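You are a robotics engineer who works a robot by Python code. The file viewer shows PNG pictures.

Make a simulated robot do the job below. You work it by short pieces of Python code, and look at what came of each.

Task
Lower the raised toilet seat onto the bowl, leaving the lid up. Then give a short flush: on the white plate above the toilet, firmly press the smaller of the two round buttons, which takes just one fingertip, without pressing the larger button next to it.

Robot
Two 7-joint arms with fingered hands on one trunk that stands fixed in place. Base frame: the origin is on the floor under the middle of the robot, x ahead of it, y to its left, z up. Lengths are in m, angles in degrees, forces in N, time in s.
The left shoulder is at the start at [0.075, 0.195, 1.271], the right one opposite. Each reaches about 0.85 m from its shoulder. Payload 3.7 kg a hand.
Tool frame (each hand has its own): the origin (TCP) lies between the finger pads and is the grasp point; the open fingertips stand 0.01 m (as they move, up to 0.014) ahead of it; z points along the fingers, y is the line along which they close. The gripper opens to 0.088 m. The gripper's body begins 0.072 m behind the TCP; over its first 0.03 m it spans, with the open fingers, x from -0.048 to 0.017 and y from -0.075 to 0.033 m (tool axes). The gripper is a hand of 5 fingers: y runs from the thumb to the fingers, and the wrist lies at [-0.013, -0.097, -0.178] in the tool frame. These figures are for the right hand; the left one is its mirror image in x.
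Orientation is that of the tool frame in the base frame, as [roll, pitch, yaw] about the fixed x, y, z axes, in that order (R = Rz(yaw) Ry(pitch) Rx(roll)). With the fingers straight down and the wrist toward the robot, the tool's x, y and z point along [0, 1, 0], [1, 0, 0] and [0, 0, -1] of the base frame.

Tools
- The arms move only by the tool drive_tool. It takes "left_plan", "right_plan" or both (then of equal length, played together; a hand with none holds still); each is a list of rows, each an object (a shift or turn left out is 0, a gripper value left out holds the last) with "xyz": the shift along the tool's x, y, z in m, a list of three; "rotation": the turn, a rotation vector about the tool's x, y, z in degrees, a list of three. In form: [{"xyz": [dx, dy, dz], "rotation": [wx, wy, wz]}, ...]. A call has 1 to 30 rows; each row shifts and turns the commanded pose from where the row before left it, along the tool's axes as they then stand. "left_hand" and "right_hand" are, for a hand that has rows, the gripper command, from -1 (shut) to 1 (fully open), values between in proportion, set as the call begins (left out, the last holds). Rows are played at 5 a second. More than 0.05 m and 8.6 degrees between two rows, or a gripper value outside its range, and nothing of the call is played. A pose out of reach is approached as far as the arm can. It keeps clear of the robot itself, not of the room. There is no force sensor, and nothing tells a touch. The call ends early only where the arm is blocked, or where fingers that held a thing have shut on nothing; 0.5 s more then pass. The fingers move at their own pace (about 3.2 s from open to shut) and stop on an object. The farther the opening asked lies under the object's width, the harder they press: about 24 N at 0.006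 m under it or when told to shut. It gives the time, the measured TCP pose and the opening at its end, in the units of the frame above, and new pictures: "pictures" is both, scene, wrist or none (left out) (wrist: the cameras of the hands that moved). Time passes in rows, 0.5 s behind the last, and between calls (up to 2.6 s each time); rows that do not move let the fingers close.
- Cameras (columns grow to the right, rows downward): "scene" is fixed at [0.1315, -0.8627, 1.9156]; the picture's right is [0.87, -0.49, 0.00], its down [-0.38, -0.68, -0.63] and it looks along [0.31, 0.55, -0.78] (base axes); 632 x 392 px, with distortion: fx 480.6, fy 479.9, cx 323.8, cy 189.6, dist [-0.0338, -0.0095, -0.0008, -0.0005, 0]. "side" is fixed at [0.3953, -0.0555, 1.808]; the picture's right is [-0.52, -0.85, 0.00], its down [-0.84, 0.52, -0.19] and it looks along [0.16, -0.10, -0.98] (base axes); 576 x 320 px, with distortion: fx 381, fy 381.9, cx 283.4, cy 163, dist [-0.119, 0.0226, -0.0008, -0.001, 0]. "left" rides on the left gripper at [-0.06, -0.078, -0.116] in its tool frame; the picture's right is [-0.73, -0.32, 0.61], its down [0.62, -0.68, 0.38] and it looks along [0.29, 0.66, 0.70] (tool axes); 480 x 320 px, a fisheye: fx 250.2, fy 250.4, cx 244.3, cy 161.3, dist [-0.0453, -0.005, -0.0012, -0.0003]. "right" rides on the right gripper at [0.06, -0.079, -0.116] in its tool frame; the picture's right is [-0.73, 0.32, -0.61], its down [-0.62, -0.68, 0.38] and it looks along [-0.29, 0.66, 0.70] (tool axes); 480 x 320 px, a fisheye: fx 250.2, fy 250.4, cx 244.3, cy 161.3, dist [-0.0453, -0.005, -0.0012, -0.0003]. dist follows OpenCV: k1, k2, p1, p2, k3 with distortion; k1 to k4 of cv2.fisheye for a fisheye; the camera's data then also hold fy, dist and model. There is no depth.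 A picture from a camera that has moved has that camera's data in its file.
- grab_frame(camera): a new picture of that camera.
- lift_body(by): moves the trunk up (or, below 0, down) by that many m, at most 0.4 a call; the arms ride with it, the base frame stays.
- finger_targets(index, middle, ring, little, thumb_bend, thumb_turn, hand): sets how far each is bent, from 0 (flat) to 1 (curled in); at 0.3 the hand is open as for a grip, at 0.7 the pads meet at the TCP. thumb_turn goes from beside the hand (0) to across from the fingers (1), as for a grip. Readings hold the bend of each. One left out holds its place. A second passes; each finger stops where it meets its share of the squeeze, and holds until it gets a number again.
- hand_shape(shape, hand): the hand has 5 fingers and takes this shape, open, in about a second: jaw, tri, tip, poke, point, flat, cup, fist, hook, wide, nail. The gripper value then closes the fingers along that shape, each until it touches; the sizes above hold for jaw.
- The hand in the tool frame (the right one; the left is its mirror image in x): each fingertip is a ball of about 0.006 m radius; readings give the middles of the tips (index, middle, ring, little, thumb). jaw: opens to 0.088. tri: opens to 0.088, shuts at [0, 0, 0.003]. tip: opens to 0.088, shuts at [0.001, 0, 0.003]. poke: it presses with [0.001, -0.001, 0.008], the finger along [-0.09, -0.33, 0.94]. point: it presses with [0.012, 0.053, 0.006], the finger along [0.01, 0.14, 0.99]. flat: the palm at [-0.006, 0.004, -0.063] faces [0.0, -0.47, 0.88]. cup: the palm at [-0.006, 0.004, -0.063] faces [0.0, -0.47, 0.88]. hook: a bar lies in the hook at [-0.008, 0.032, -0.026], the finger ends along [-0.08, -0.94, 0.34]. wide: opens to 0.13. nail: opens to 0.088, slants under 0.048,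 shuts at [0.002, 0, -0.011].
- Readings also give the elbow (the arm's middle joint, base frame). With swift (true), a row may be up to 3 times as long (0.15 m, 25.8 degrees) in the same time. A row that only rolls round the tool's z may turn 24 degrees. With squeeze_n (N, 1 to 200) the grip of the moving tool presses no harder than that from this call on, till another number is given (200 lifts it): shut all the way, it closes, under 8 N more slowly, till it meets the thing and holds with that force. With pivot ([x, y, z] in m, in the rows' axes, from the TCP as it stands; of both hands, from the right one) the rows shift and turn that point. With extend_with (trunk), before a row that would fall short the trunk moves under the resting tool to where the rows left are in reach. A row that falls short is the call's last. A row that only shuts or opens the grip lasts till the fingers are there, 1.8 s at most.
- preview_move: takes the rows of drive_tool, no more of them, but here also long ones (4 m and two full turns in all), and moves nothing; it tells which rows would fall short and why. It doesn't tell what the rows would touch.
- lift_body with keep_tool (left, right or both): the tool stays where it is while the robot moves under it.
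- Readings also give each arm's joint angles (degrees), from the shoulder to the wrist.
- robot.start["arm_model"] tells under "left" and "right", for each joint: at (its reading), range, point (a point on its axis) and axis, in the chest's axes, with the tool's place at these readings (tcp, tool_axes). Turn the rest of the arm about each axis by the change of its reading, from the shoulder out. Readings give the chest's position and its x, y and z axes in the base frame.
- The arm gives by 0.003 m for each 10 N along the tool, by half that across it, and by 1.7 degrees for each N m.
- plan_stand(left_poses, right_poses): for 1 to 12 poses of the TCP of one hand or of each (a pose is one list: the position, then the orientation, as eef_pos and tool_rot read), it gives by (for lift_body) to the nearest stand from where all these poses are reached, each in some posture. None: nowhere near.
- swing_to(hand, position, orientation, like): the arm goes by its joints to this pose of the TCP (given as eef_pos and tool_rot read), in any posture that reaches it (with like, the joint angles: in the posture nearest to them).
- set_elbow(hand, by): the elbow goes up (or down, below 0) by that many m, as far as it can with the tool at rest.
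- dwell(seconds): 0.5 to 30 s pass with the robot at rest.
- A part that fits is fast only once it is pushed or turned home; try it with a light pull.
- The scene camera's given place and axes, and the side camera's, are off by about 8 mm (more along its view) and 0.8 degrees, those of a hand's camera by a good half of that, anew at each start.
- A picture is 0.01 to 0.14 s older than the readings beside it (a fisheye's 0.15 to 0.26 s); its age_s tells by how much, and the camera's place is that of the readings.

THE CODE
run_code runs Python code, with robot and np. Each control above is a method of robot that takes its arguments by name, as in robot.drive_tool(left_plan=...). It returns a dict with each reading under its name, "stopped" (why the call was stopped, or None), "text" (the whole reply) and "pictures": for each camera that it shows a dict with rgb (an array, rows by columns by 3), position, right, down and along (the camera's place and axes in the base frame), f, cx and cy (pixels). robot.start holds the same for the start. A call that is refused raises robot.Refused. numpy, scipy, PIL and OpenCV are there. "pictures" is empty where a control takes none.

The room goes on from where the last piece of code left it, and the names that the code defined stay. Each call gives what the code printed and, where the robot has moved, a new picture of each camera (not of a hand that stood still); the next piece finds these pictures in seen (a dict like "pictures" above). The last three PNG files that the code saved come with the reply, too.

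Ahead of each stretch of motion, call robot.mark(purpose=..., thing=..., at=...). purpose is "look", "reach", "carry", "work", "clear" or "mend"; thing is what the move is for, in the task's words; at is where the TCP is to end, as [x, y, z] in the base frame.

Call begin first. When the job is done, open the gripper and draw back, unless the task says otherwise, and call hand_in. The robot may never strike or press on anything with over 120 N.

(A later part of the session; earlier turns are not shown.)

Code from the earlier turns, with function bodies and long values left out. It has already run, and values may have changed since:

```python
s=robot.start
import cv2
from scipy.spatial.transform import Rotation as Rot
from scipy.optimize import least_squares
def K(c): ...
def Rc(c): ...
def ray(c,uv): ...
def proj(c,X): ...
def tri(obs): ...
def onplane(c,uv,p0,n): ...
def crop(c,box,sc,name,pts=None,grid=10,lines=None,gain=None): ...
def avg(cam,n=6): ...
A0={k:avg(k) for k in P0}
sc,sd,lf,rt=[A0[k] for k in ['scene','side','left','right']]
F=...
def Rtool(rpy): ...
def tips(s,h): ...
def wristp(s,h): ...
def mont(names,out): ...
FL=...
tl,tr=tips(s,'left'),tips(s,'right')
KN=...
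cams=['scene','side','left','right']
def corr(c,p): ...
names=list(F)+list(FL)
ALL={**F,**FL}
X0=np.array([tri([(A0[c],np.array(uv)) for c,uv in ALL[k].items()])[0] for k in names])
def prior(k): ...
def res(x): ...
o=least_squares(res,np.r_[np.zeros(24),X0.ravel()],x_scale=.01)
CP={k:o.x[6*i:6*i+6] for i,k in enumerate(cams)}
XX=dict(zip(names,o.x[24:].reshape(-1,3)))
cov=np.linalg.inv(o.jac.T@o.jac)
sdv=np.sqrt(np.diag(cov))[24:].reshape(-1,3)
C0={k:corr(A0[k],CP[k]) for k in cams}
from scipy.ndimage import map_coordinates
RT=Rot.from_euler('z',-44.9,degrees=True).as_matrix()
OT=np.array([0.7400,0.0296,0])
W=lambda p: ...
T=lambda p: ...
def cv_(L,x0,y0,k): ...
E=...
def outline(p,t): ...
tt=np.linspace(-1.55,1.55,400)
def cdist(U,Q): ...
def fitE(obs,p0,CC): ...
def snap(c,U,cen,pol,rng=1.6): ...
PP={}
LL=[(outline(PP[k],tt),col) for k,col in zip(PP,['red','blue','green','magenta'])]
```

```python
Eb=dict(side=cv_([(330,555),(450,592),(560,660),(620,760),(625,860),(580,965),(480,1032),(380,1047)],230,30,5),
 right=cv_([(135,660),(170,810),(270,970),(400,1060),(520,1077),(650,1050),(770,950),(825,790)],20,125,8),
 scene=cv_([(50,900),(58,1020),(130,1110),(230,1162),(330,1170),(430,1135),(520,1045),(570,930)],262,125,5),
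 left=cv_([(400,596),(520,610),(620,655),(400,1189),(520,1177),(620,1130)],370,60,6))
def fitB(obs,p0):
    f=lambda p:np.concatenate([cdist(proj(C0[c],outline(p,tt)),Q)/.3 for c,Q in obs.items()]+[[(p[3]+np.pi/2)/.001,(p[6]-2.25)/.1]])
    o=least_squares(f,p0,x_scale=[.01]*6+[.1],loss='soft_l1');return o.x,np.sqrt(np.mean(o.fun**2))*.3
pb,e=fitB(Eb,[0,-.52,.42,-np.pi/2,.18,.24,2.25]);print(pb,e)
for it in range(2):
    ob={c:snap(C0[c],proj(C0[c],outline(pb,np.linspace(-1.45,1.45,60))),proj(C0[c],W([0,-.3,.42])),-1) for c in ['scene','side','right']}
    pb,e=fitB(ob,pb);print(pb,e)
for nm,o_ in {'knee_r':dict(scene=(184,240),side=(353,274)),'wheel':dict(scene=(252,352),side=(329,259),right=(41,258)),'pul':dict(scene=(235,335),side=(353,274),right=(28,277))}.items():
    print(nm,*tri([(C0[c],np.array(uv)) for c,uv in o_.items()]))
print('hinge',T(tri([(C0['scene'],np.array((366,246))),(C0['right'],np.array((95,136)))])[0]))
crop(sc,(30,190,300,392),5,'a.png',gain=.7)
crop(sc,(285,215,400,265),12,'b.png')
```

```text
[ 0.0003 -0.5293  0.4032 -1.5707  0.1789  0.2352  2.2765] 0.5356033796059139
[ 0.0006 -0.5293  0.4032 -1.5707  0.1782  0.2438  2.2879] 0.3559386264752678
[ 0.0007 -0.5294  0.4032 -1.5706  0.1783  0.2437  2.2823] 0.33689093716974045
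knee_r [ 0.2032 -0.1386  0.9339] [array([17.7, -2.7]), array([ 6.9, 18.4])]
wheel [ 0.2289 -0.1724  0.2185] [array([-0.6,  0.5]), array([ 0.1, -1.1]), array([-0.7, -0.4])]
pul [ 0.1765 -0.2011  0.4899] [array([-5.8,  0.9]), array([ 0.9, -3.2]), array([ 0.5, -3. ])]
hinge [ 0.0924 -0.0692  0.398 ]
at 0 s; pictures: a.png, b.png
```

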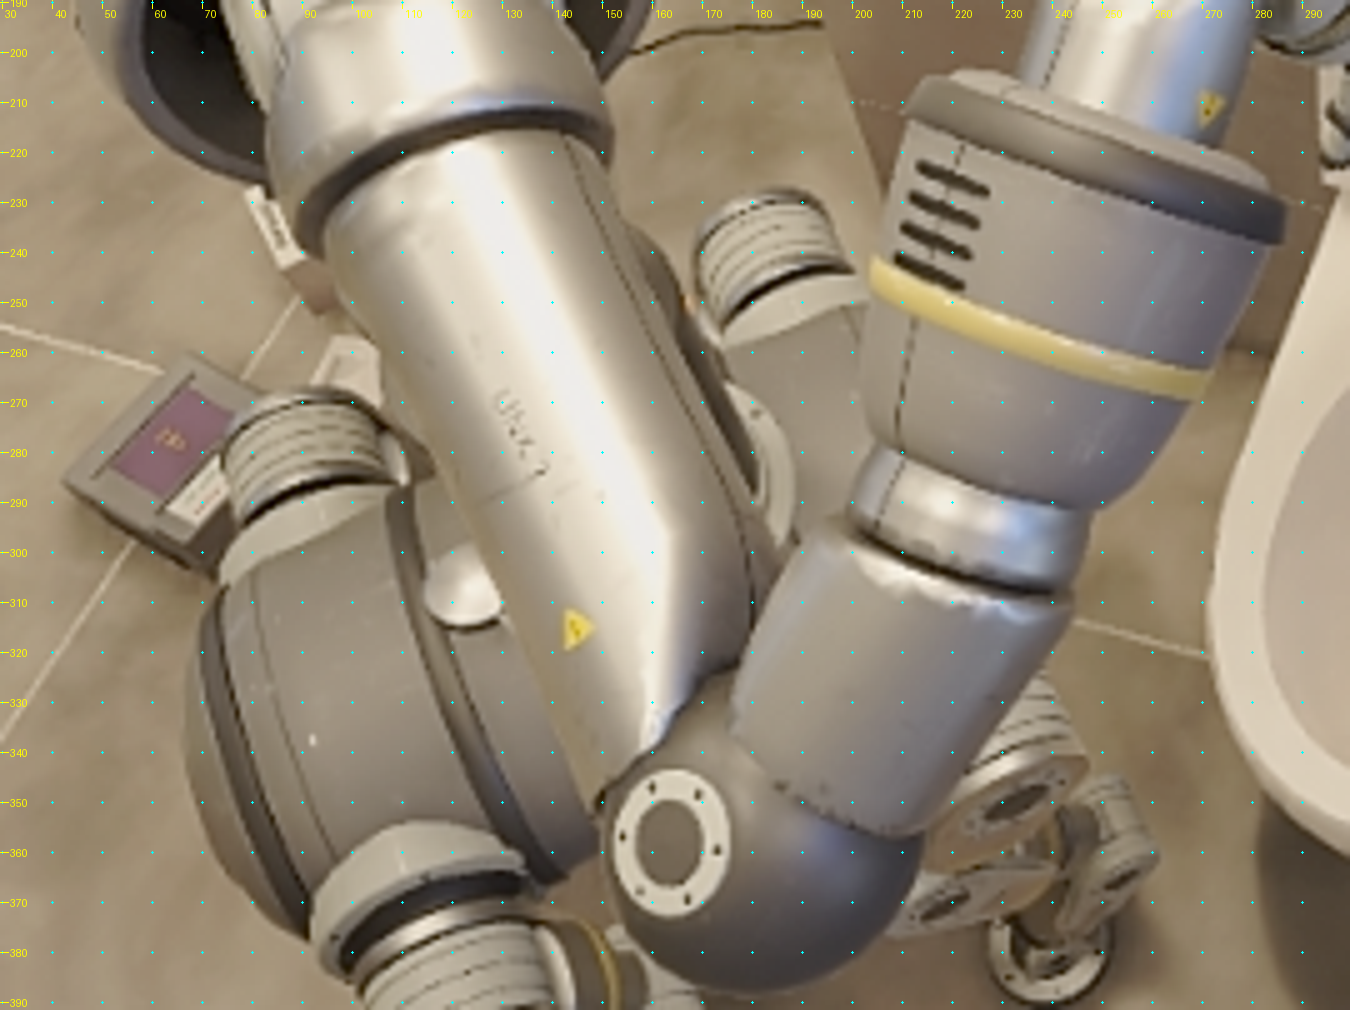

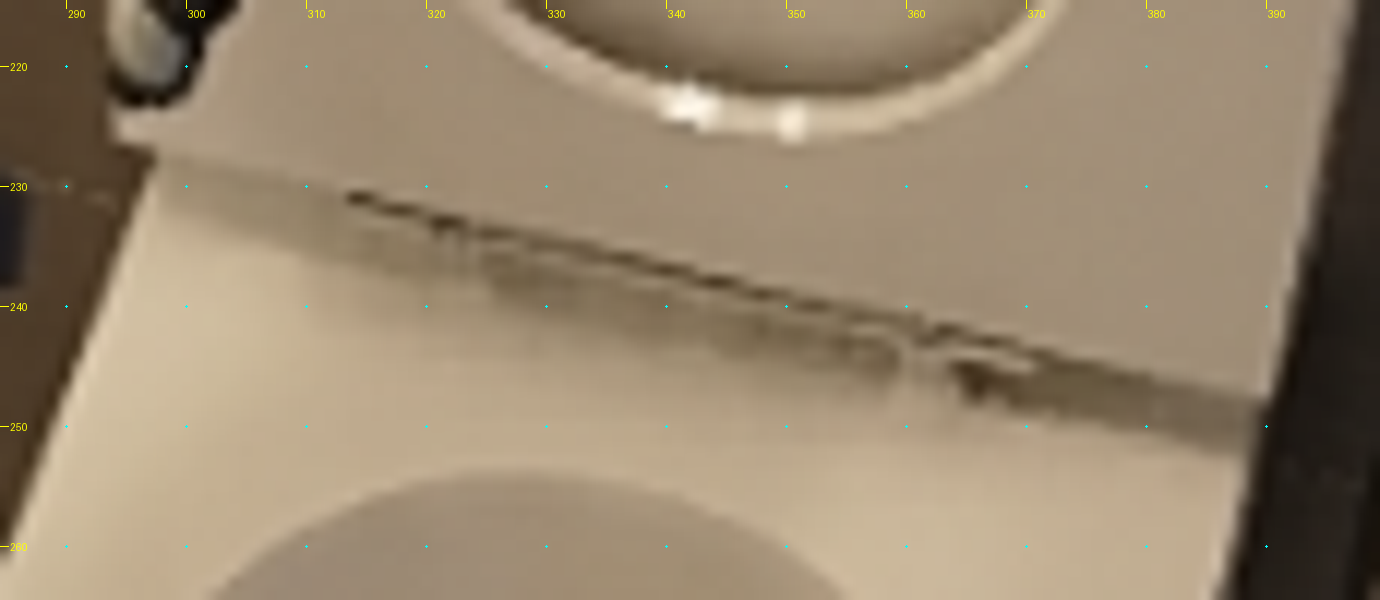

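```python
HB,HZ,DD,RR,TH=-.067,.427,.018,.466,.015
def seatframe(th):
    t=np.radians(th);er=np.array([0,-np.cos(t),np.sin(t)]);en=np.array([0,np.sin(t),np.cos(t)]);return er,en
def edge(phi):
    t=np.linspace(0.001,1.55,2000);n=2.25;a=.1823*np.sin(t)**(2/n);d=.2475*(1-np.cos(t)**(2/n))
    ang=np.degrees(np.arctan2(np.gradient(d),np.gradient(a)));i=np.argmin(abs(ang-abs(phi)));return -np.sign(phi)*a[i],RR-d[i]
ea=np.array([1.,0,0])
def gpose(th,phi,psi,beta,depth=.015,nrm=None):
    er,en=seatframe(th);a,r=edge(phi);ph,ps=np.radians([phi,psi])
    p=np.array([0,HB,HZ])+a*ea+r*er+(-DD+(TH/2 if nrm is None else nrm))*en+depth*(np.sin(ph)*ea-np.cos(ph)*er)
    z=np.sin(ps)*ea-np.cos(ps)*er;R=np.c_[np.cross(en,z),en,z]@Rot.from_euler('x',-beta,degrees=True).as_matrix()
    return W(p),RT@R
def p6(p,R): return [float(v) for v in np.r_[p,Rot.from_matrix(R).as_euler('xyz',degrees=True)]]
print(gpose(0,0,0,-30))
print(robot.plan_stand(right_poses=[p6(*gpose(94,0,0,10))]))
for phi,psi in [(0,0),(0,20),(15,15),(15,30),(15,45),(30,30),(45,45)]:
    out=[]
    for beta in [0,-15,-30,-45,-60]:
        q=robot.plan_stand(right_poses=[p6(*gpose(1.5,phi,psi,beta))]);out.append(q.get('by'))
    print(phi,psi,out)
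print(q)
```

```text
(array([ 0.3744, -0.3373,  0.4165]), array([[-0.7083,  0.3529,  0.6113],
       [ 0.7059,  0.3542,  0.6134],
       [ 0.    ,  0.866 , -0.5   ]]))
{'stopped': None, 'text': 'by: -0.1', 'by': -0.1, 'pictures': {}}
0 0 [None, None, None, None, -0.2]
0 20 [None, None, None, None, -0.2]
15 15 [None, None, None, -0.2, -0.2]
15 30 [None, None, None, -0.2, -0.2]
15 45 [None, None, None, None, None]
30 30 [None, None, None, None, None]
45 45 [None, None, None, None, None]
{'stopped': None, 'text': 'by: None', 'by': None, 'pictures': {}}
at 0 s; pictures: scene, side
```

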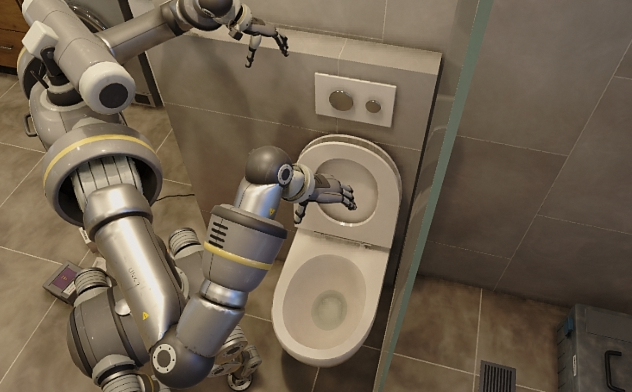

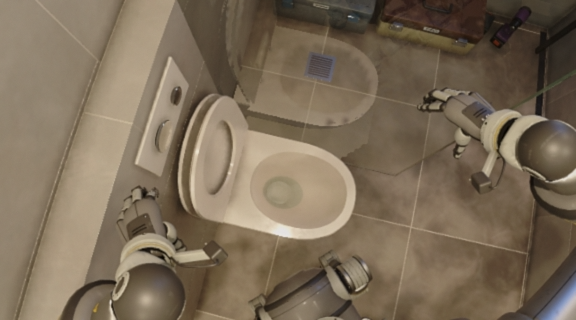

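```python
import time
AM=s['arm_model']
def fk(h,q,cp,cR,full=False):
    m=AM[h];R=np.eye(3);t=np.zeros(3);pts=[]
    for i in range(7):
        p=np.array(m['point'][i]);pts.append(R@p+t);ax=np.array(m['axis'][i]);ax=ax/np.linalg.norm(ax)
        Q=cv2.Rodrigues(ax*np.radians(q[i]-m['at'][i]))[0];t=t+R@(p-Q@p);R=R@Q
    P=cp+cR@(R@np.array(m['tcp'])+t);RR_=cR@R@np.array(m['tool_axes']).T
    return (P,RR_,cp+np.array(pts)@cR.T) if full else (P,RR_)
def chest(s): return np.array(s['chest position']),np.array(s['chest axes']).T
def ik(h,P,R,q0,cp,cR,w=2e-5):
    lo,hi=np.array(AM[h]['range']).T
    def f(q):
        p,r=fk(h,q,cp,cR);return np.r_[p-P,.2*Rot.from_matrix(R.T@r).as_rotvec(),w*(q-q0)]
    o=least_squares(f,np.clip(q0,lo+1.1,hi-1.1),bounds=(lo+1,hi-1));return o.x,np.linalg.norm(o.fun[:6])
def pose(s,h='right'): return np.array(s[h+'_eef_pos']),Rtool(s[h+'_tool_rot'])
def rows(p0,L):
    out=[];p,R=p0
    for q,Q in L:
        out.append(dict(xyz=[float(v) for v in R.T@(q-p)],rotation=[float(v) for v in Rot.from_matrix(R.T@Q).as_rotvec(degrees=True)]));p,R=q,Q
    return out
print(fk('right',s['right_joint angles'],*chest(s)))
t0=time.time()
for b in [-10,-30,-45]:
    print(robot.preview_move(right_plan=rows(pose(s),[gpose(94,15,15,10),gpose(45,15,15,-10),gpose(1.5,15,15,b)]))['text'])
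Rd=Rtool([180,0,90])
for x in [.3,.45,.6]:
    print(x,[(z,robot.plan_stand(right_poses=[p6(np.array([x,-.33,z]),Rd)])['by']) for z in [.55,.5,.45,.4,.35,.3,.25,.2]])
print(time.time()-t0)
```

```text
(array([ 0.4073, -0.3751,  1.191 ]), array([[-0.0017,  1.    , -0.0002],
       [ 1.    ,  0.0017, -0.0008],
       [-0.0009, -0.0002, -1.    ]]))
right hand would fall short: row 3 (row 3: the arm is stretched; short by 0.219 m and 29.0 degrees; no clear posture reaches the last pose from here; with extend_with the robot looks for a place from which the rows are in reach)
right fingertips at the last pose, as now bent (base frame): [[0.353, -0.291, 0.476], [0.361, -0.302, 0.477], [0.366, -0.316, 0.478], [0.358, -0.335, 0.479], [0.338, -0.306, 0.379]]
right hand would fall short: row 3 (row 3: the arm is stretched; short by 0.198 m and 15.0 degrees; the last pose is in reach with the trunk moved by -0.25 m; with extend_with the robot looks for a place from which the rows are in reach)
right fingertips at the last pose, as now bent (base frame): [[0.367, -0.283, 0.469], [0.375, -0.294, 0.47], [0.38, -0.308, 0.471], [0.373, -0.326, 0.478], [0.324, -0.314, 0.386]]
right hand would fall short: row 3 (row 3: the arm is stretched; short by 0.177 m and 7.0 degrees; the last pose is in reach with the trunk moved by -0.25 m; with extend_with the robot looks for a place from which the rows are in reach)
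right fingertips at the last pose, as now bent (base frame): [[0.375, -0.278, 0.461], [0.383, -0.289, 0.461], [0.388, -0.303, 0.463], [0.384, -0.32, 0.474], [0.315, -0.319, 0.394]]
0.3 [(0.55, -0.1), (0.5, -0.1), (0.45, -0.2), (0.4, -0.2), (0.35, -0.2), (0.3, -0.2), (0.25, None), (0.2, None)]
0.45 [(0.55, -0.1), (0.5, -0.2), (0.45, -0.2), (0.4, -0.2), (0.35, -0.2), (0.3, None), (0.25, None), (0.2, None)]
0.6 [(0.55, -0.2), (0.5, -0.2), (0.45, -0.2), (0.4, -0.2), (0.35, None), (0.3, None), (0.25, None), (0.2, None)]
6.926861524581909
at 0 s; pictures: scene, side
```

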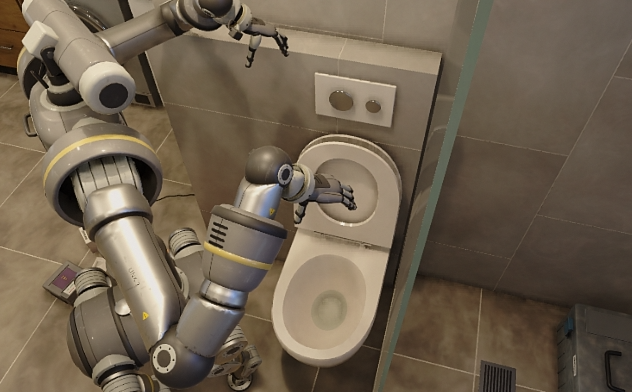

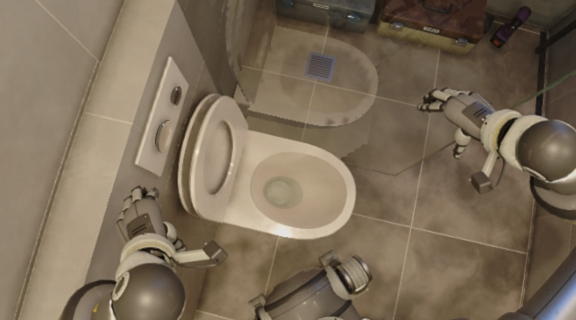

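```python
import re
print('left elbow',T(s['left_elbow']),'wall left end',T(onplane(C0['scene'],np.array([(147,53),(165,103),(203,212)]),W([0,.009,0]),RT[:,1])))
print('back wall',T(onplane(C0['scene'],np.array([(346,38),(441,53)]),[0,0,1.1485],np.array([0,0,1.]))))
wo=np.array([-0.013,-0.097,-0.178])
def tp(w,d):
    hx=np.array([0,.602,.799]);R=Rot.align_vectors([d,[0,1,0]],[hx,[1,0,0]],weights=[100,1])[0].as_matrix();return w-R@wo,R
def q_ps(p,R): return robot.plan_stand(right_poses=[p6(p,R)])['by']
def q_pv(p,R):
    t=robot.preview_move(right_plan=rows(pose(s),[(p,R)]))['text'];m=re.search(r'moved by (-?[\d.]+)',t)
    return float(m.group(1)) if m else (None if 'no clear' in t or 'lean' in t else 0)
dirs=[np.array(d)/np.linalg.norm(d) for d in [(.2,-.35,-1),(.6,0,-1),(1,-.1,-.6),(1,-.1,-.3),(.5,-.7,-.8),(-.1,-.7,-.8)]]
for fn in [q_ps,q_pv]:
    B=[]
    for d in dirs:
        c0=np.array([.12,-.195,1.05]);lo,hi=.5,.9;v=None
        for i in range(7):
            m=(lo+hi)/2;r_=fn(*tp(c0+m*d,d))
            if r_ is None: hi=m
            else: lo=m;v=r_
        B.append(c0+lo*d);print(d,lo,v)
    B=np.array(B);o=least_squares(lambda x:np.r_[np.linalg.norm(B-x[:3],axis=1)-x[3],(x[1]+.195)],[.1,-.195,1.05,.64]);print(o.x,o.fun)
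```

```text
left elbow [-0.4932 -0.0349  1.2286] wall left end [[-0.6514  0.009   1.0584]
 [-0.645   0.009   0.8619]
 [-0.6336  0.009   0.2557]]
back wall [[-0.053   0.1092  1.1485]
 [ 0.2138  0.109   1.1485]]
[ 0.1855 -0.3246 -0.9275] 0.609375 -0.2
[ 0.5145  0.     -0.8575] 0.6499999999999999 -0.2
[ 0.8544 -0.0854 -0.5126] 0.6968749999999999 -0.2
[ 0.9535 -0.0953 -0.286 ] 0.7124999999999999 -0.2
[ 0.4256 -0.5959 -0.681 ] 0.640625 -0.2
[-0.0937 -0.6556 -0.7493] 0.5812499999999999 -0.2
[ 0.2323 -0.1948  1.0619  0.6106] [-0.0005  0.0004  0.0002 -0.0002 -0.0004  0.0004  0.0002]
[ 0.1855 -0.3246 -0.9275] 0.69375 -0.25
[ 0.5145  0.     -0.8575] 0.746875 -0.25
[ 0.8544 -0.0854 -0.5126] 0.7875000000000001 -0.25
[ 0.9535 -0.0953 -0.286 ] 0.7937500000000001 -0.25
[ 0.4256 -0.5959 -0.681 ] 0.721875 -0.25
[-0.0937 -0.6556 -0.7493] 0.6437499999999999 -0.25
[ 0.2654 -0.1948  1.0077  0.6432] [-0.0009  0.0009 -0.0002  0.0001 -0.0003  0.0005  0.0002]
at 0 s; pictures: scene, side
```

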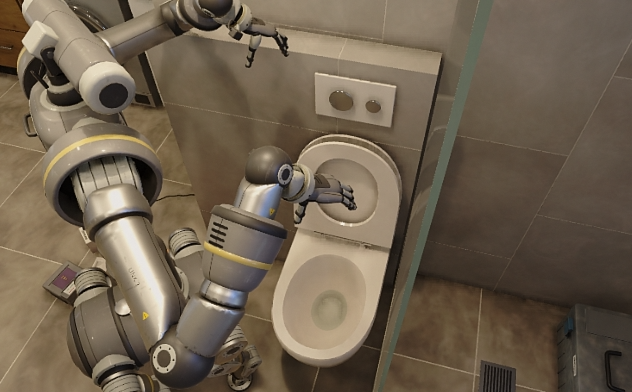

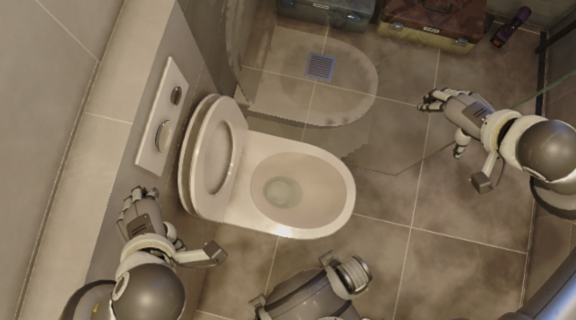

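```python
ez=np.array([0,0,1.])
for z in [.38,.42,.47]: print(z,onplane(C0['scene'],np.array([(90,278),(183,239),(120,385),(233,338)]),[0,0,z],ez)[:,:2].round(3).tolist(),onplane(C0['side'],np.array([(354,274),(295,274),(364,268)]),[0,0,z],ez)[:,:2].round(3).tolist())
print('washer/cabinet/box',onplane(C0['scene'],np.array([(158,107),(133,102),(17,75),(62,283),(238,379)]),[0,0,0],ez))
def sdbox(P,lo,hi):
    lo,hi=np.array(lo),np.array(hi);q=np.abs(P-(lo+hi)/2)-(hi-lo)/2;return np.linalg.norm(np.maximum(q,0),axis=1)+np.minimum(q.max(1),0)
def spheres(h,q,cp,cR):
    P,R,J=fk(h,q,cp,cR,True);S,El,Wr=J[1],J[3],J[5];m=1 if h=='right' else -1
    c=[S+(El-S)*t for t in(.5,.75,1)]+[El+(Wr-El)*t for t in(.25,.5,.7,1)];r=[.045,.045,.046,.045,.055,.06,.04]
    for p,rr in [((-.013,-.06,-.13),.04),((-.013,-.01,-.075),.035),((.06,-.085,-.125),.025),((.005,.05,0),.012),((-.036,.05,-.016),.012),((0,-.05,0),.01),((-.015,.035,-.045),.03)]:
        c.append(P+R@(np.array(p)*[m,1,1]));r.append(rr)
    return np.array(c),np.array(r)
def env(h,q,cp,cR):
    c,r=spheres(h,q,cp,cR);t=T(c)
    return dict(wall=(np.minimum(sdbox(t,[-.655,.009,-1],[.214,.3,1.149]),.109-t[:,1])-r),glass=(sdbox(t,[.222,-.76,-1],[.234,.2,2.1])-r),toilet=sdbox(t,[-.183,-.45,.1],[.183,0,.7])-r)
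def trunk(by,p25=35):
    xs=np.polyval(np.polyfit([0,-.2,-.25],[.0755,.2323,.2654],2),by);p=4.8+(p25-4.8)*by/-.25
    return np.array([xs-.02*np.cos(np.radians(p)),0,1.273+by]),Rot.from_euler('y',p,degrees=True).as_matrix()
def jac(h,q,cp,cR):
    P,R=fk(h,q,cp,cR);J=np.zeros((6,7))
    for i in range(7):
        d=np.array(q,float);d[i]+=.01;p,r=fk(h,d,cp,cR);J[:,i]=np.r_[p-P,cv2.Rodrigues(r@R.T)[0].ravel()]/.01
    return P,R,J
def track(h,q,P,R,cp,cR):
    q=np.array(q,float)
    for _ in range(4):
        p,r,J=jac(h,q,cp,cR);q=q+np.linalg.pinv(J)@np.r_[P-p,cv2.Rodrigues(R@r.T)[0].ravel()]
    return q
ql0=np.array(s['left_joint angles'])
def evalq(q1):
    q1=np.array(q1,float);ts=np.linspace(0,1,41);Q=[ql0+(q1-ql0)*t for t in ts]
    w=np.array([env('left',q,*trunk(0))['wall'] for q in Q]);Ps=np.array([fk('left',q,*trunk(0))[0] for q in Q]);d=Ps[-1]-Ps[0];d/=np.linalg.norm(d)
    dev=np.linalg.norm(np.cross(Ps-Ps[0],d),axis=1).max()
    P,R,J=fk('left',q1,*trunk(0),True)
    print(q1,'tcp',P,'elb',J[3],'wr',J[5],'swing wall: arm %.3f hand %.3f dev %.2f'%(w[:,:7].min(),w[:,7:].min(),dev))
    for p25 in (25,42):
        q=q1
        for by in np.linspace(0,-.27,10)[1:]: q=track('left',q,P+[0,0,by],R,*trunk(by,p25))
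        e=env('left',q,*trunk(by,p25));e2=env('left',q1,*trunk(by,p25))
        print('   ',p25,q.round(),fk('left',q,*trunk(by,p25),True)[2][3],'wall %.3f %.3f toilet %.3f | rigid %.3f'%(e['wall'][:6].min(),e['wall'][6:].min(),e['toilet'].min(),e2['wall'].min()),fk('left',q1,*trunk(by,p25))[0])
for q1 in [[-10,18,-40,45,56,-20,67],[-25,15,-10,60,56,-30,67],[-30,12,0,70,56,-40,67],[-30,10,-20,100,56,-60,67],[-35,14,0,70,56,-60,67],[-20,15,0,40,56,-30,67]]: evalq(q1)
print({k:v for k,v in robot.preview_move(left_plan=[dict(xyz=[0,0,.05])]).items()})
```

```text
0.38 [[-0.18, 0.3], [0.173, 0.297], [-0.183, -0.134], [0.187, -0.163]] [[0.148, -0.207], [0.262, -0.024], [0.147, -0.25]]
0.42 [[-0.172, 0.27], [0.172, 0.267], [-0.175, -0.153], [0.186, -0.181]] [[0.155, -0.203], [0.266, -0.025], [0.154, -0.244]]
0.47 [[-0.161, 0.232], [0.171, 0.229], [-0.164, -0.176], [0.185, -0.204]] [[0.164, -0.198], [0.271, -0.027], [0.162, -0.238]]
washer/cabinet/box [[ 0.3625  1.5829  0.    ]
 [ 0.2417  1.706   0.    ]
 [-0.3607  2.371   0.    ]
 [-0.3779  0.6236  0.    ]
 [ 0.1507 -0.1556  0.    ]]
[-10.  18. -40.  45.  56. -20.  67.] tcp [0.0937 0.1462 0.4752] elb [0.0154 0.2795 0.9536] wr [0.0927 0.2333 0.6585] swing wall: arm 0.014 hand 0.047 dev 0.22
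    25 [ -4.   7. -15.  29. 110. -16. -18.] [0.1343 0.2292 0.6943] wall 0.212 0.282 toilet 0.310 | rigid 0.204 [-0.001   0.1462  0.2482]
    42 [ 12.   9. -20.  34. 109. -13. -11.] [0.1241 0.2388 0.6955] wall 0.212 0.282 toilet 0.312 | rigid 0.232 [-0.2217  0.1462  0.3689]
[-25.  15. -10.  60.  56. -30.  67.] tcp [0.0946 0.1907 0.5141] elb [-0.0593  0.2761  0.9765] wr [0.0635 0.2805 0.6934] swing wall: arm 0.014 hand 0.042 dev 0.21
    25 [-15.   8.   1.  44.  99. -25.   7.] [0.0797 0.2427 0.7293] wall 0.226 0.245 toilet 0.339 | rigid 0.227 [0.0143 0.1907 0.2839]
    42 [  1.   9.   0.  47.  97. -25.  10.] [0.0728 0.2447 0.7298] wall 0.228 0.245 toilet 0.341 | rigid 0.248 [-0.196   0.1907  0.398 ]
[-30.  12.   0.  70.  56. -40.  67.] tcp [0.1065 0.1897 0.5499] elb [-0.0857  0.2642  0.9869] wr [0.0686 0.2919 0.721 ] swing wall: arm 0.014 hand 0.050 dev 0.20
    25 [-22.   8.   6.  58.  88. -32.  23.] [0.0493 0.243  0.7551] wall 0.237 0.230 toilet 0.347 | rigid 0.239 [0.0386 0.1897 0.3127]
    42 [ -5.   8.   5.  60.  87. -32.  25.] [0.0444 0.2446 0.755 ] wall 0.238 0.230 toilet 0.347 | rigid 0.257 [-0.1638  0.1897  0.4176]
[-30.  10. -20. 100.  56. -60.  67.] tcp [ 0.1433 -0.0432  0.727 ] elb [-0.0894  0.2427  0.9846] wr [0.151  0.1349 0.8239] swing wall: arm 0.015 hand 0.078 dev 0.11
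    25 [-33.  11. -21.  99.  62. -44.  43.] [0.0083 0.2469 0.8036] wall 0.250 0.310 toilet 0.166 | rigid 0.248 [ 0.1386 -0.0432  0.4635]
    42 [-16.   9. -19. 100.  61. -46.  43.] [0.0031 0.2391 0.8039] wall 0.254 0.310 toilet 0.166 | rigid 0.266 [-0.0215 -0.0432  0.5292]
[-35.  14.   0.  70.  56. -60.  67.] tcp [-0.0104  0.1751  0.5767] elb [-0.1082  0.2755  1.004 ] wr [0.023  0.3077 0.7265] swing wall: arm 0.014 hand 0.054 dev 0.21
    25 [-23.  10.   5.  50.  72. -47.  33.] [0.0473 0.2534 0.7593] wall 0.234 0.278 toilet 0.359 | rigid 0.240 [-0.06    0.1751  0.3811]
    42 [ -6.  10.   4.  52.  71. -47.  35.] [0.0419 0.2546 0.7599] wall 0.235 0.278 toilet 0.360 | rigid 0.255 [-0.2358  0.1751  0.5136]
[-20.  15.   0.  40.  56. -30.  67.] tcp [0.0317 0.2888 0.4763] elb [-0.0321  0.2811  0.9669] wr [0.0232 0.347  0.6705] swing wall: arm -0.026 hand -0.016 dev 0.27
    25 [-595. -585. 1882.   79. -849. -113. 1014.] [0.0224 0.4074 0.9587] wall 0.188 0.462 toilet 0.463 | rigid 0.218 [-0.0582  0.2888  0.2723]
    42 [-722.   87. 1930.  740.  649.  252.  938.] [0.2666 0.5286 1.0048] wall -0.118 -0.161 toilet 0.439 | rigid 0.241 [-0.2684  0.2888  0.4097]
{'stopped': None, 'text': 'every row is in reach\nleft fingertips at the last pose, as now bent (base frame): [[0.56, 0.078, 1.16], [0.561, 0.092, 1.159], [0.561, 0.106, 1.162], [0.559, 0.119, 1.178], [0.461, 0.083, 1.161]]', 'every row is in reach': '', 'left fingertips at the last pose, as now bent (base frame)': [[0.56, 0.078, 1.16], [0.561, 0.092, 1.159], [0.561, 0.106, 1.162], [0.559, 0.119, 1.178], [0.461, 0.083, 1.161]], 'pictures': {}}
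at 0 s; pictures: scene, side
```

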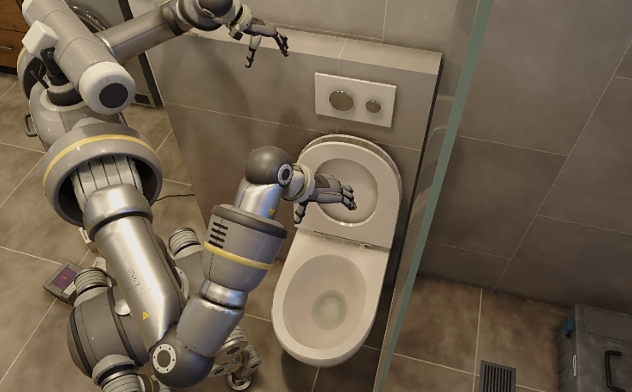

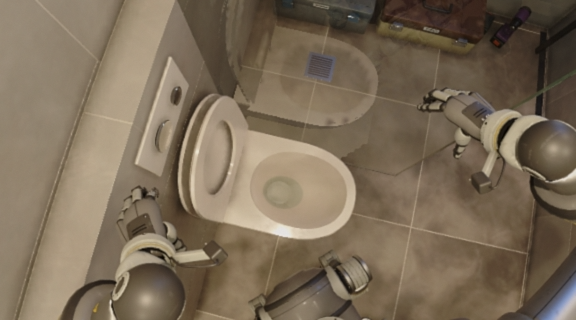

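```python
for phi,psi in [(0,0),(5,10),(10,10),(10,20),(20,20),(20,30),(30,30)]:
    print(phi,psi,[[q_pv(*gpose(1.2,phi,psi,b,depth=d)) for b in [-15,-20,-25,-30,-35]] for d in (.025,-.01)])
qr0=np.array(s['right_joint angles'])
from scipy.spatial.transform import Slerp
def lerp(A,B,n,ease=False):
    t=np.linspace(0,1,n+1)[1:]
    if ease:t=.5*t+.5*(3*t**2-2*t**3)
    S=Slerp([0,1],Rot.from_matrix([A[1],B[1]]));return [(A[0]+(B[0]-A[0])*u,S(min(u,1)).as_matrix()) for u in t]
def show(h,q,tr,tag):
    e=env(h,q,*tr);J=fk(h,q,*tr,True)[2];print(tag,q.round(),'elb',J[3].round(2),'wr',J[5].round(2),'wall %.3f glass %.3f'%(e['wall'][:7].min(),e['glass'].min()))
for phi in (10,20):
    q=qr0
    for P,R in lerp(pose(s),gpose(94,phi,phi,12),12): q=track('right',q,P,R,*trunk(0))
    bt=lambda th:np.interp(th,[0,40,88,94],[-28,-20,12,12])
    for th in range(94,25,-4):
        P,R=gpose(th,phi,phi,bt(th));q=track('right',q,P,R,*trunk(0))
        if th%8==6:show('right',q,trunk(0),th)
    for by in np.linspace(0,-.26,9): q=track('right',q,P,R,*trunk(by))
    for th in range(26,0,-4):
        P,R=gpose(th,phi,phi,bt(th));q=track('right',q,P,R,*trunk(by))
        if th%8==2:show('right',q,trunk(by),th)
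```

```text
0 0 [[None, None, None, -0.25, -0.25], [None, None, None, None, -0.25]]
5 10 [[None, None, -0.25, -0.25, -0.25], [None, None, None, -0.25, -0.25]]
10 10 [[None, None, -0.25, -0.25, -0.25], [None, None, None, -0.25, -0.25]]
10 20 [[None, None, -0.25, -0.25, -0.25], [None, None, -0.25, -0.25, -0.25]]
20 20 [[None, -0.25, -0.25, -0.25, -0.25], [None, None, -0.25, -0.25, -0.25]]
20 30 [[None, -0.25, -0.25, -0.25, -0.25], [None, None, -0.25, -0.25, -0.25]]
30 30 [[None, None, None, None, None], [None, None, -0.25, -0.25, -0.25]]
94 [-87. 175.  40.  61.  37.  -7.  74.] elb [ 0.41 -0.2   1.24] wr [ 0.59 -0.06  1.04] wall 0.136 glass 0.212
86 [-98. 154.  64.  81.  14. -19.  69.] elb [ 0.38 -0.32  1.19] wr [ 0.53 -0.11  1.02] wall 0.217 glass 0.189
78 [-106.  142.   72.   92.    1.  -22.   71.] elb [ 0.33 -0.38  1.16] wr [ 0.48 -0.16  1.  ] wall 0.285 glass 0.176
70 [-117.  132.   80.   99.  -13.  -22.   75.] elb [ 0.28 -0.42  1.14] wr [ 0.43 -0.2   0.98] wall 0.351 glass 0.183
62 [-134.  126.   93.  100.  -30.  -17.   82.] elb [ 0.22 -0.45  1.11] wr [ 0.39 -0.25  0.94] wall 0.414 glass 0.207
54 [-160.  125.  119.   97.  -57.   -8.   97.] elb [ 0.15 -0.45  1.07] wr [ 0.35 -0.29  0.9 ] wall 0.471 glass 0.208
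46 [-189.  146.  164.   90.  -71.   20.   85.] elb [ 0.04 -0.38  0.99] wr [ 0.31 -0.32  0.85] wall 0.524 glass 0.208
38 [-191.  156.  178.   76.  -60.   36.   62.] elb [ 0.02 -0.33  0.97] wr [ 0.28 -0.36  0.8 ] wall 0.571 glass 0.207
30 [-183.  162.  186.   49.  -52.   57.   42.] elb [ 0.06 -0.3   0.95] wr [ 0.25 -0.39  0.72] wall 0.615 glass 0.207
26 [2211.   -8. -784.  263. -310. -575. -304.] elb [ 0.37 -0.12  0.69] wr [ 0.23 -0.4   0.68] wall 0.336 glass 0.206
18 [2204.   -4. -785.  282. -310. -580. -311.] elb [ 0.33 -0.15  0.68] wr [ 0.21 -0.42  0.6 ] wall 0.377 glass 0.206
10 [2198.    2. -788.  306. -311. -586. -321.] elb [ 0.29 -0.18  0.67] wr [ 0.2  -0.43  0.52] wall 0.427 glass 0.206
2 [2191.   14. -792.  341. -313. -597. -336.] elb [ 0.25 -0.25  0.67] wr [ 0.19 -0.44  0.44] wall 0.479 glass 0.206
94 [-88. 176.  44.  68.  24. -22.  77.] elb [ 0.41 -0.2   1.23] wr [ 0.55 -0.02  1.03] wall 0.137 glass 0.241
86 [-94. 159.  54.  86.   0. -33.  84.] elb [ 0.39 -0.29  1.21] wr [ 0.5  -0.08  1.01] wall 0.216 glass 0.199
78 [-98. 149.  57.  97. -12. -40.  87.] elb [ 0.36 -0.34  1.19] wr [ 0.45 -0.12  0.99] wall 0.283 glass 0.179
70 [-105.  140.   58.  103.  -25.  -43.   92.] elb [ 0.33 -0.39  1.17] wr [ 0.4  -0.16  0.97] wall 0.347 glass 0.174
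62 [-113.  133.   59.  105.  -39.  -45.  100.] elb [ 0.29 -0.42  1.14] wr [ 0.35 -0.21  0.93] wall 0.408 glass 0.179
54 [-121.  129.   60.  102.  -55.  -47.  111.] elb [ 0.25 -0.44  1.12] wr [ 0.31 -0.24  0.89] wall 0.464 glass 0.192
46 [-129.  129.   60.   94.  -68.  -51.  125.] elb [ 0.23 -0.44  1.1 ] wr [ 0.28 -0.28  0.84] wall 0.515 glass 0.207
38 [-137.  132.   59.   81.  -79.  -59.  140.] elb [ 0.21 -0.42  1.07] wr [ 0.24 -0.31  0.79] wall 0.561 glass 0.228
30 [-147.  141.   58.   57.  -87.  -70.  158.] elb [ 0.19 -0.38  1.02] wr [ 0.21 -0.34  0.72] wall 0.597 glass 0.231
26 [-127.   99.   58.  121. -108.  -80.  129.] elb [ 0.28 -0.52  0.92] wr [ 0.2  -0.35  0.68] wall 0.566 glass 0.115
18 [-131.  111.   58.  102. -109.  -93.  137.] elb [ 0.29 -0.5   0.86] wr [ 0.18 -0.37  0.6 ] wall 0.555 glass 0.124
10 [-136.  124.   60.   80. -106. -104.  148.] elb [ 0.28 -0.46  0.79] wr [ 0.17 -0.38  0.52] wall 0.542 glass 0.156
2 [-144.  140.   64.   49. -100. -113.  165.] elb [ 0.26 -0.39  0.73] wr [ 0.16 -0.39  0.44] wall 0.527 glass 0.223
at 0 s; pictures: scene, side
```

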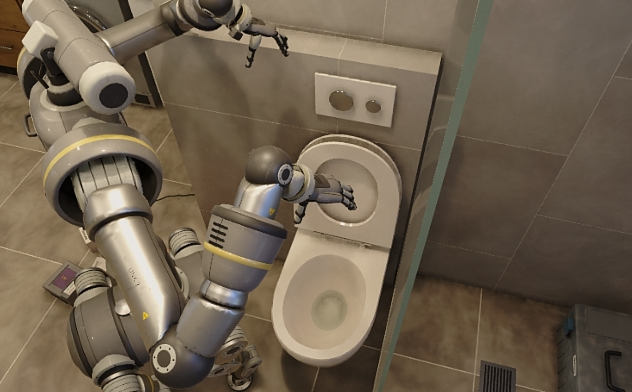

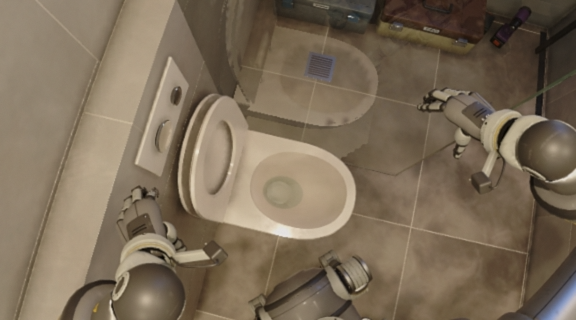

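```python
PHI,PSI=15,18
def up(G,d): return (G[0]+RT@np.array(d),G[1])
G0=gpose(94,PHI,PSI,12);PRE=up(G0,[0,0,.055])
L=lerp(pose(s),PRE,14)+[G0]+[gpose(th,PHI,PSI,bt(th)) for th in range(89,28,-5)]
print(len(L),robot.preview_move(right_plan=rows(pose(s),L))['text'])
def swiv(h,q,tr):
    J=fk(h,q,*tr,True)[2];ax=J[5]-J[1];ax/=np.linalg.norm(ax);e=J[3]-J[1];e-=ax*(e@ax);return e/np.linalg.norm(e)
def ikE(h,G,q0,tr,pref):
    lo,hi=np.array(AM[h]['range']).T
    def f(q):
        p,r,J=fk(h,q,*tr,True);return np.r_[p-G[0],.2*cv2.Rodrigues(G[1].T@r)[0].ravel(),.01*(J[3]-J[1]-.33*np.array(pref)/np.linalg.norm(pref)),1e-6*(q-q0)]
    o=least_squares(f,np.clip(q0,lo+1.1,hi-1.1),bounds=(lo+1,hi-1),gtol=1e-13);return o.x,np.linalg.norm(o.fun[:6])
q=qr0;pref=[-.3,-.7,-.8]
for i,G in enumerate(L):
    q,e=ikE('right',G,q,trunk(0),pref)
    if i%2:show('right',q,trunk(0),(i,round(e,4)))
for by in np.linspace(0,-.26,5): q,e=ikE('right',G,q,trunk(by),pref);show('right',q,trunk(by),(by,round(e,4)))
for th in range(26,0,-4):
    q,e=ikE('right',gpose(th,PHI,PSI,bt(th)),q,trunk(by),pref);show('right',q,trunk(by),(th,round(e,4)))
print('left')
from scipy.interpolate import CubicSpline
qv=[ql0,[55,20,-52,118,58,-85,60],[12,15,-38,113,62,-52,45],[-28,16,-18,98,65,-25,30]]
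cs=CubicSpline([0,1/3,2/3,1],np.array(qv,float),bc_type='natural')
LLf=[]
for t in np.linspace(0,1,21)[1:]:
    q=cs(t);LLf.append(fk('left',q,*chest(s)))
    if round(t*20)%2==0: show('left',q,trunk(0),round(t,2));print('      ',np.round(p6(*LLf[-1]),2))
rl=rows(pose(s,'left'),LLf);print(max(np.linalg.norm(r['xyz']) for r in rl),max(np.linalg.norm(r['rotation']) for r in rl))
print(robot.preview_move(left_plan=rl)['text']);evalq(qv[-1])
```

```text
28 every row is in reach
right fingertips at the last pose, as now bent (base frame): [[0.411, -0.238, 0.663], [0.419, -0.249, 0.665], [0.424, -0.262, 0.67], [0.419, -0.278, 0.682], [0.351, -0.288, 0.602]]
(1, np.float64(0.0)) [  27.   54.    9.  133.   60. -104.   24.] elb [ 0.18 -0.47  1.1 ] wr [ 0.34 -0.34  1.33] wall 0.536 glass 0.114
(3, np.float64(0.0)) [  32.   47.   -6.  132.   49. -100.   21.] elb [ 0.21 -0.43  1.08] wr [ 0.38 -0.29  1.29] wall 0.466 glass 0.131
(5, np.float64(0.0)) [ 35.  39. -17. 127.  39. -94.  16.] elb [ 0.23 -0.4   1.06] wr [ 0.41 -0.23  1.25] wall 0.397 glass 0.149
(7, np.float64(0.0)) [ 37.  31. -26. 118.  31. -87.  10.] elb [ 0.26 -0.35  1.04] wr [ 0.45 -0.18  1.21] wall 0.329 glass 0.168
(9, np.float64(0.0)) [ 40.  23. -33. 107.  26. -78.   3.] elb [ 0.27 -0.31  1.03] wr [ 0.49 -0.13  1.17] wall 0.263 glass 0.188
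(11, np.float64(0.0)) [ 43.  15. -38.  92.  23. -68.  -5.] elb [ 0.29 -0.26  1.03] wr [ 0.53 -0.08  1.13] wall 0.200 glass 0.208
(13, np.float64(0.0)) [ 47.   6. -41.  74.  23. -57. -14.] elb [ 0.32 -0.21  1.04] wr [ 0.56 -0.03  1.09] wall 0.136 glass 0.229
(15, np.float64(0.0)) [ 37.  11. -41.  79.  22. -46. -14.] elb [ 0.27 -0.24  1.  ] wr [ 0.53 -0.07  1.02] wall 0.189 glass 0.229
(17, np.float64(0.0)) [ 25.  21. -37.  95.  20. -42. -11.] elb [ 0.21 -0.3   0.98] wr [ 0.46 -0.13  1.  ] wall 0.275 glass 0.227
(19, np.float64(0.0)) [ 12.  29. -32. 103.  20. -34. -10.] elb [ 0.14 -0.34  0.98] wr [ 0.4  -0.18  0.97] wall 0.357 glass 0.225
(21, np.float64(0.0)) [  0.  34. -27. 103.  23. -20. -11.] elb [ 0.08 -0.37  0.99] wr [ 0.35 -0.23  0.92] wall 0.432 glass 0.223
(23, np.float64(0.0)) [ -8.  37. -25.  97.  53.  -3. -40.] elb [ 0.04 -0.39  1.  ] wr [ 0.3  -0.28  0.87] wall 0.500 glass 0.222
(25, np.float64(0.0)) [-10.  37. -27.  82.   7.  17.   8.] elb [ 0.03 -0.39  1.  ] wr [ 0.26 -0.32  0.8 ] wall 0.559 glass 0.220
(27, np.float64(0.0)) [ -1.  32. -36.  51.  13.  47.   7.] elb [ 0.07 -0.36  0.98] wr [ 0.22 -0.36  0.71] wall 0.613 glass 0.219
(np.float64(0.0), np.float64(0.0)) [ -1.  32. -36.  51.  13.  47.   7.] elb [ 0.07 -0.36  0.98] wr [ 0.22 -0.36  0.71] wall 0.613 glass 0.219
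(np.float64(-0.065), np.float64(0.0)) [-13.  42. -27.  80.  20.  37.  -1.] elb [ 0.04 -0.41  0.96] wr [ 0.22 -0.36  0.71] wall 0.613 glass 0.219
(np.float64(-0.13), np.float64(0.0)) [-24.  47. -16. 100.  26.  34.  -8.] elb [ 0.04 -0.43  0.95] wr [ 0.22 -0.36  0.71] wall 0.613 glass 0.219
(np.float64(-0.195), np.float64(0.0)) [-36.  52.  -5. 115.  34.  35. -17.] elb [ 0.05 -0.46  0.95] wr [ 0.22 -0.36  0.71] wall 0.613 glass 0.219
(np.float64(-0.26), np.float64(0.0)) [-52.  58.   7. 127.  44.  42. -28.] elb [ 0.1  -0.48  0.97] wr [ 0.22 -0.36  0.71] wall 0.613 glass 0.219
(26, np.float64(0.0)) [-46.  62.  -2. 120.  45.  50. -28.] elb [ 0.12 -0.49  0.95] wr [ 0.21 -0.37  0.68] wall 0.611 glass 0.219
(22, np.float64(0.0)) [-34.  64. -16. 111.  44.  59. -26.] elb [ 0.14 -0.49  0.92] wr [ 0.2  -0.38  0.64] wall 0.606 glass 0.219
(18, np.float64(0.0)) [-21.  63. -29. 101.  44.  66. -23.] elb [ 0.15 -0.48  0.89] wr [ 0.19 -0.39  0.6 ] wall 0.600 glass 0.219
(14, np.float64(0.0)) [-10.  60. -41.  91.  43.  73. -19.] elb [ 0.16 -0.47  0.86] wr [ 0.18 -0.4   0.56] wall 0.593 glass 0.218
(10, np.float64(0.0)) [ -1.  55. -49.  79.  41.  80. -14.] elb [ 0.16 -0.45  0.82] wr [ 0.18 -0.4   0.52] wall 0.585 glass 0.218
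(6, np.float64(0.0)) [  7.  49. -56.  65.  41.  88. -10.] elb [ 0.17 -0.43  0.78] wr [ 0.17 -0.4   0.48] wall 0.572 glass 0.218
(2, np.float64(0.0)) [ 15.  40. -61.  46.  41.  97.  -3.] elb [ 0.19 -0.39  0.74] wr [ 0.17 -0.41  0.44] wall 0.552 glass 0.218
left
0.1 [  75.   28.  -53.  119.   56. -105.   65.] elb [0.37 0.33 1.19] wr [0.42 0.07 1.35] wall 0.023 glass 0.337
       [   0.5     0.03    1.16 -175.34    6.27   81.3 ]
0.2 [ 68.  24. -54. 119.  57. -97.  64.] elb [0.36 0.31 1.14] wr [0.42 0.05 1.3 ] wall 0.031 glass 0.313
       [   0.47   -0.02    1.12 -171.53   14.88   74.03]
0.3 [ 58.  21. -53. 118.  58. -88.  61.] elb [0.34 0.29 1.1 ] wr [0.42 0.04 1.25] wall 0.057 glass 0.299
       [   0.44   -0.07    1.09 -168.61   26.03   68.71]
0.4 [ 47.  18. -50. 118.  59. -79.  58.] elb [0.31 0.28 1.05] wr [0.42 0.03 1.2 ] wall 0.092 glass 0.294
       [   0.41   -0.11    1.06 -166.48   39.61   66.42]
0.5 [ 34.  16. -46. 116.  60. -68.  53.] elb [0.25 0.27 1.  ] wr [0.4  0.04 1.14] wall 0.136 glass 0.295
       [   0.39   -0.13    1.03 -163.82   53.98   69.44]
0.6 [ 21.  15. -42. 115.  61. -58.  48.] elb [0.19 0.26 0.96] wr [0.38 0.05 1.07] wall 0.182 glass 0.301
       [   0.37   -0.14    1.   -155.47   66.02   82.85]
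0.7 [  8.  15. -36. 112.  62. -49.  43.] elb [0.12 0.26 0.95] wr [0.35 0.07 1.  ] wall 0.201 glass 0.318
       [   0.37   -0.12    0.95 -134.73   71.31  112.15]
0.8 [ -5.  15. -30. 108.  63. -40.  39.] elb [0.05 0.27 0.95] wr [0.31 0.1  0.93] wall 0.222 glass 0.357
       [   0.36   -0.09    0.88 -117.54   67.87  139.67]
0.9 [-17.  15. -24. 103.  64. -33.  34.] elb [-0.02  0.27  0.96] wr [0.25 0.14 0.86] wall 0.240 glass 0.428
       [   0.32   -0.03    0.79 -115.89   59.81  152.21]
1.0 [-28.  16. -18.  98.  65. -25.  30.] elb [-0.08  0.28  0.98] wr [0.16 0.18 0.81] wall 0.267 glass 0.533
       [   0.26    0.04    0.71 -122.13   49.85  156.68]
0.06501386014307547 7.297632755978646
every row is in reach
left fingertips at the last pose, as now bent (base frame): [[0.298, 0.044, 0.687], [0.29, 0.047, 0.675], [0.282, 0.053, 0.666], [0.272, 0.071, 0.662], [0.215, 0.023, 0.738]]
[-28.  16. -18.  98.  65. -25.  30.] tcp [0.2561 0.035  0.7102] elb [-0.0752  0.2778  0.9848] wr [0.1639 0.1826 0.8145] swing wall: arm 0.014 hand 0.080 dev 0.12
    25 [-33.  11. -13.  98. 107. -24. -29.] [0.0099 0.252  0.8028] wall 0.247 0.266 toilet 0.128 | rigid 0.231 [0.2371 0.035  0.406 ]
    42 [-15.  11. -12. 100. 106. -24. -27.] [0.0073 0.2518 0.8012] wall 0.248 0.266 toilet 0.128 | rigid 0.250 [0.054  0.035  0.4436]
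at 0 s; pictures: scene, side
```

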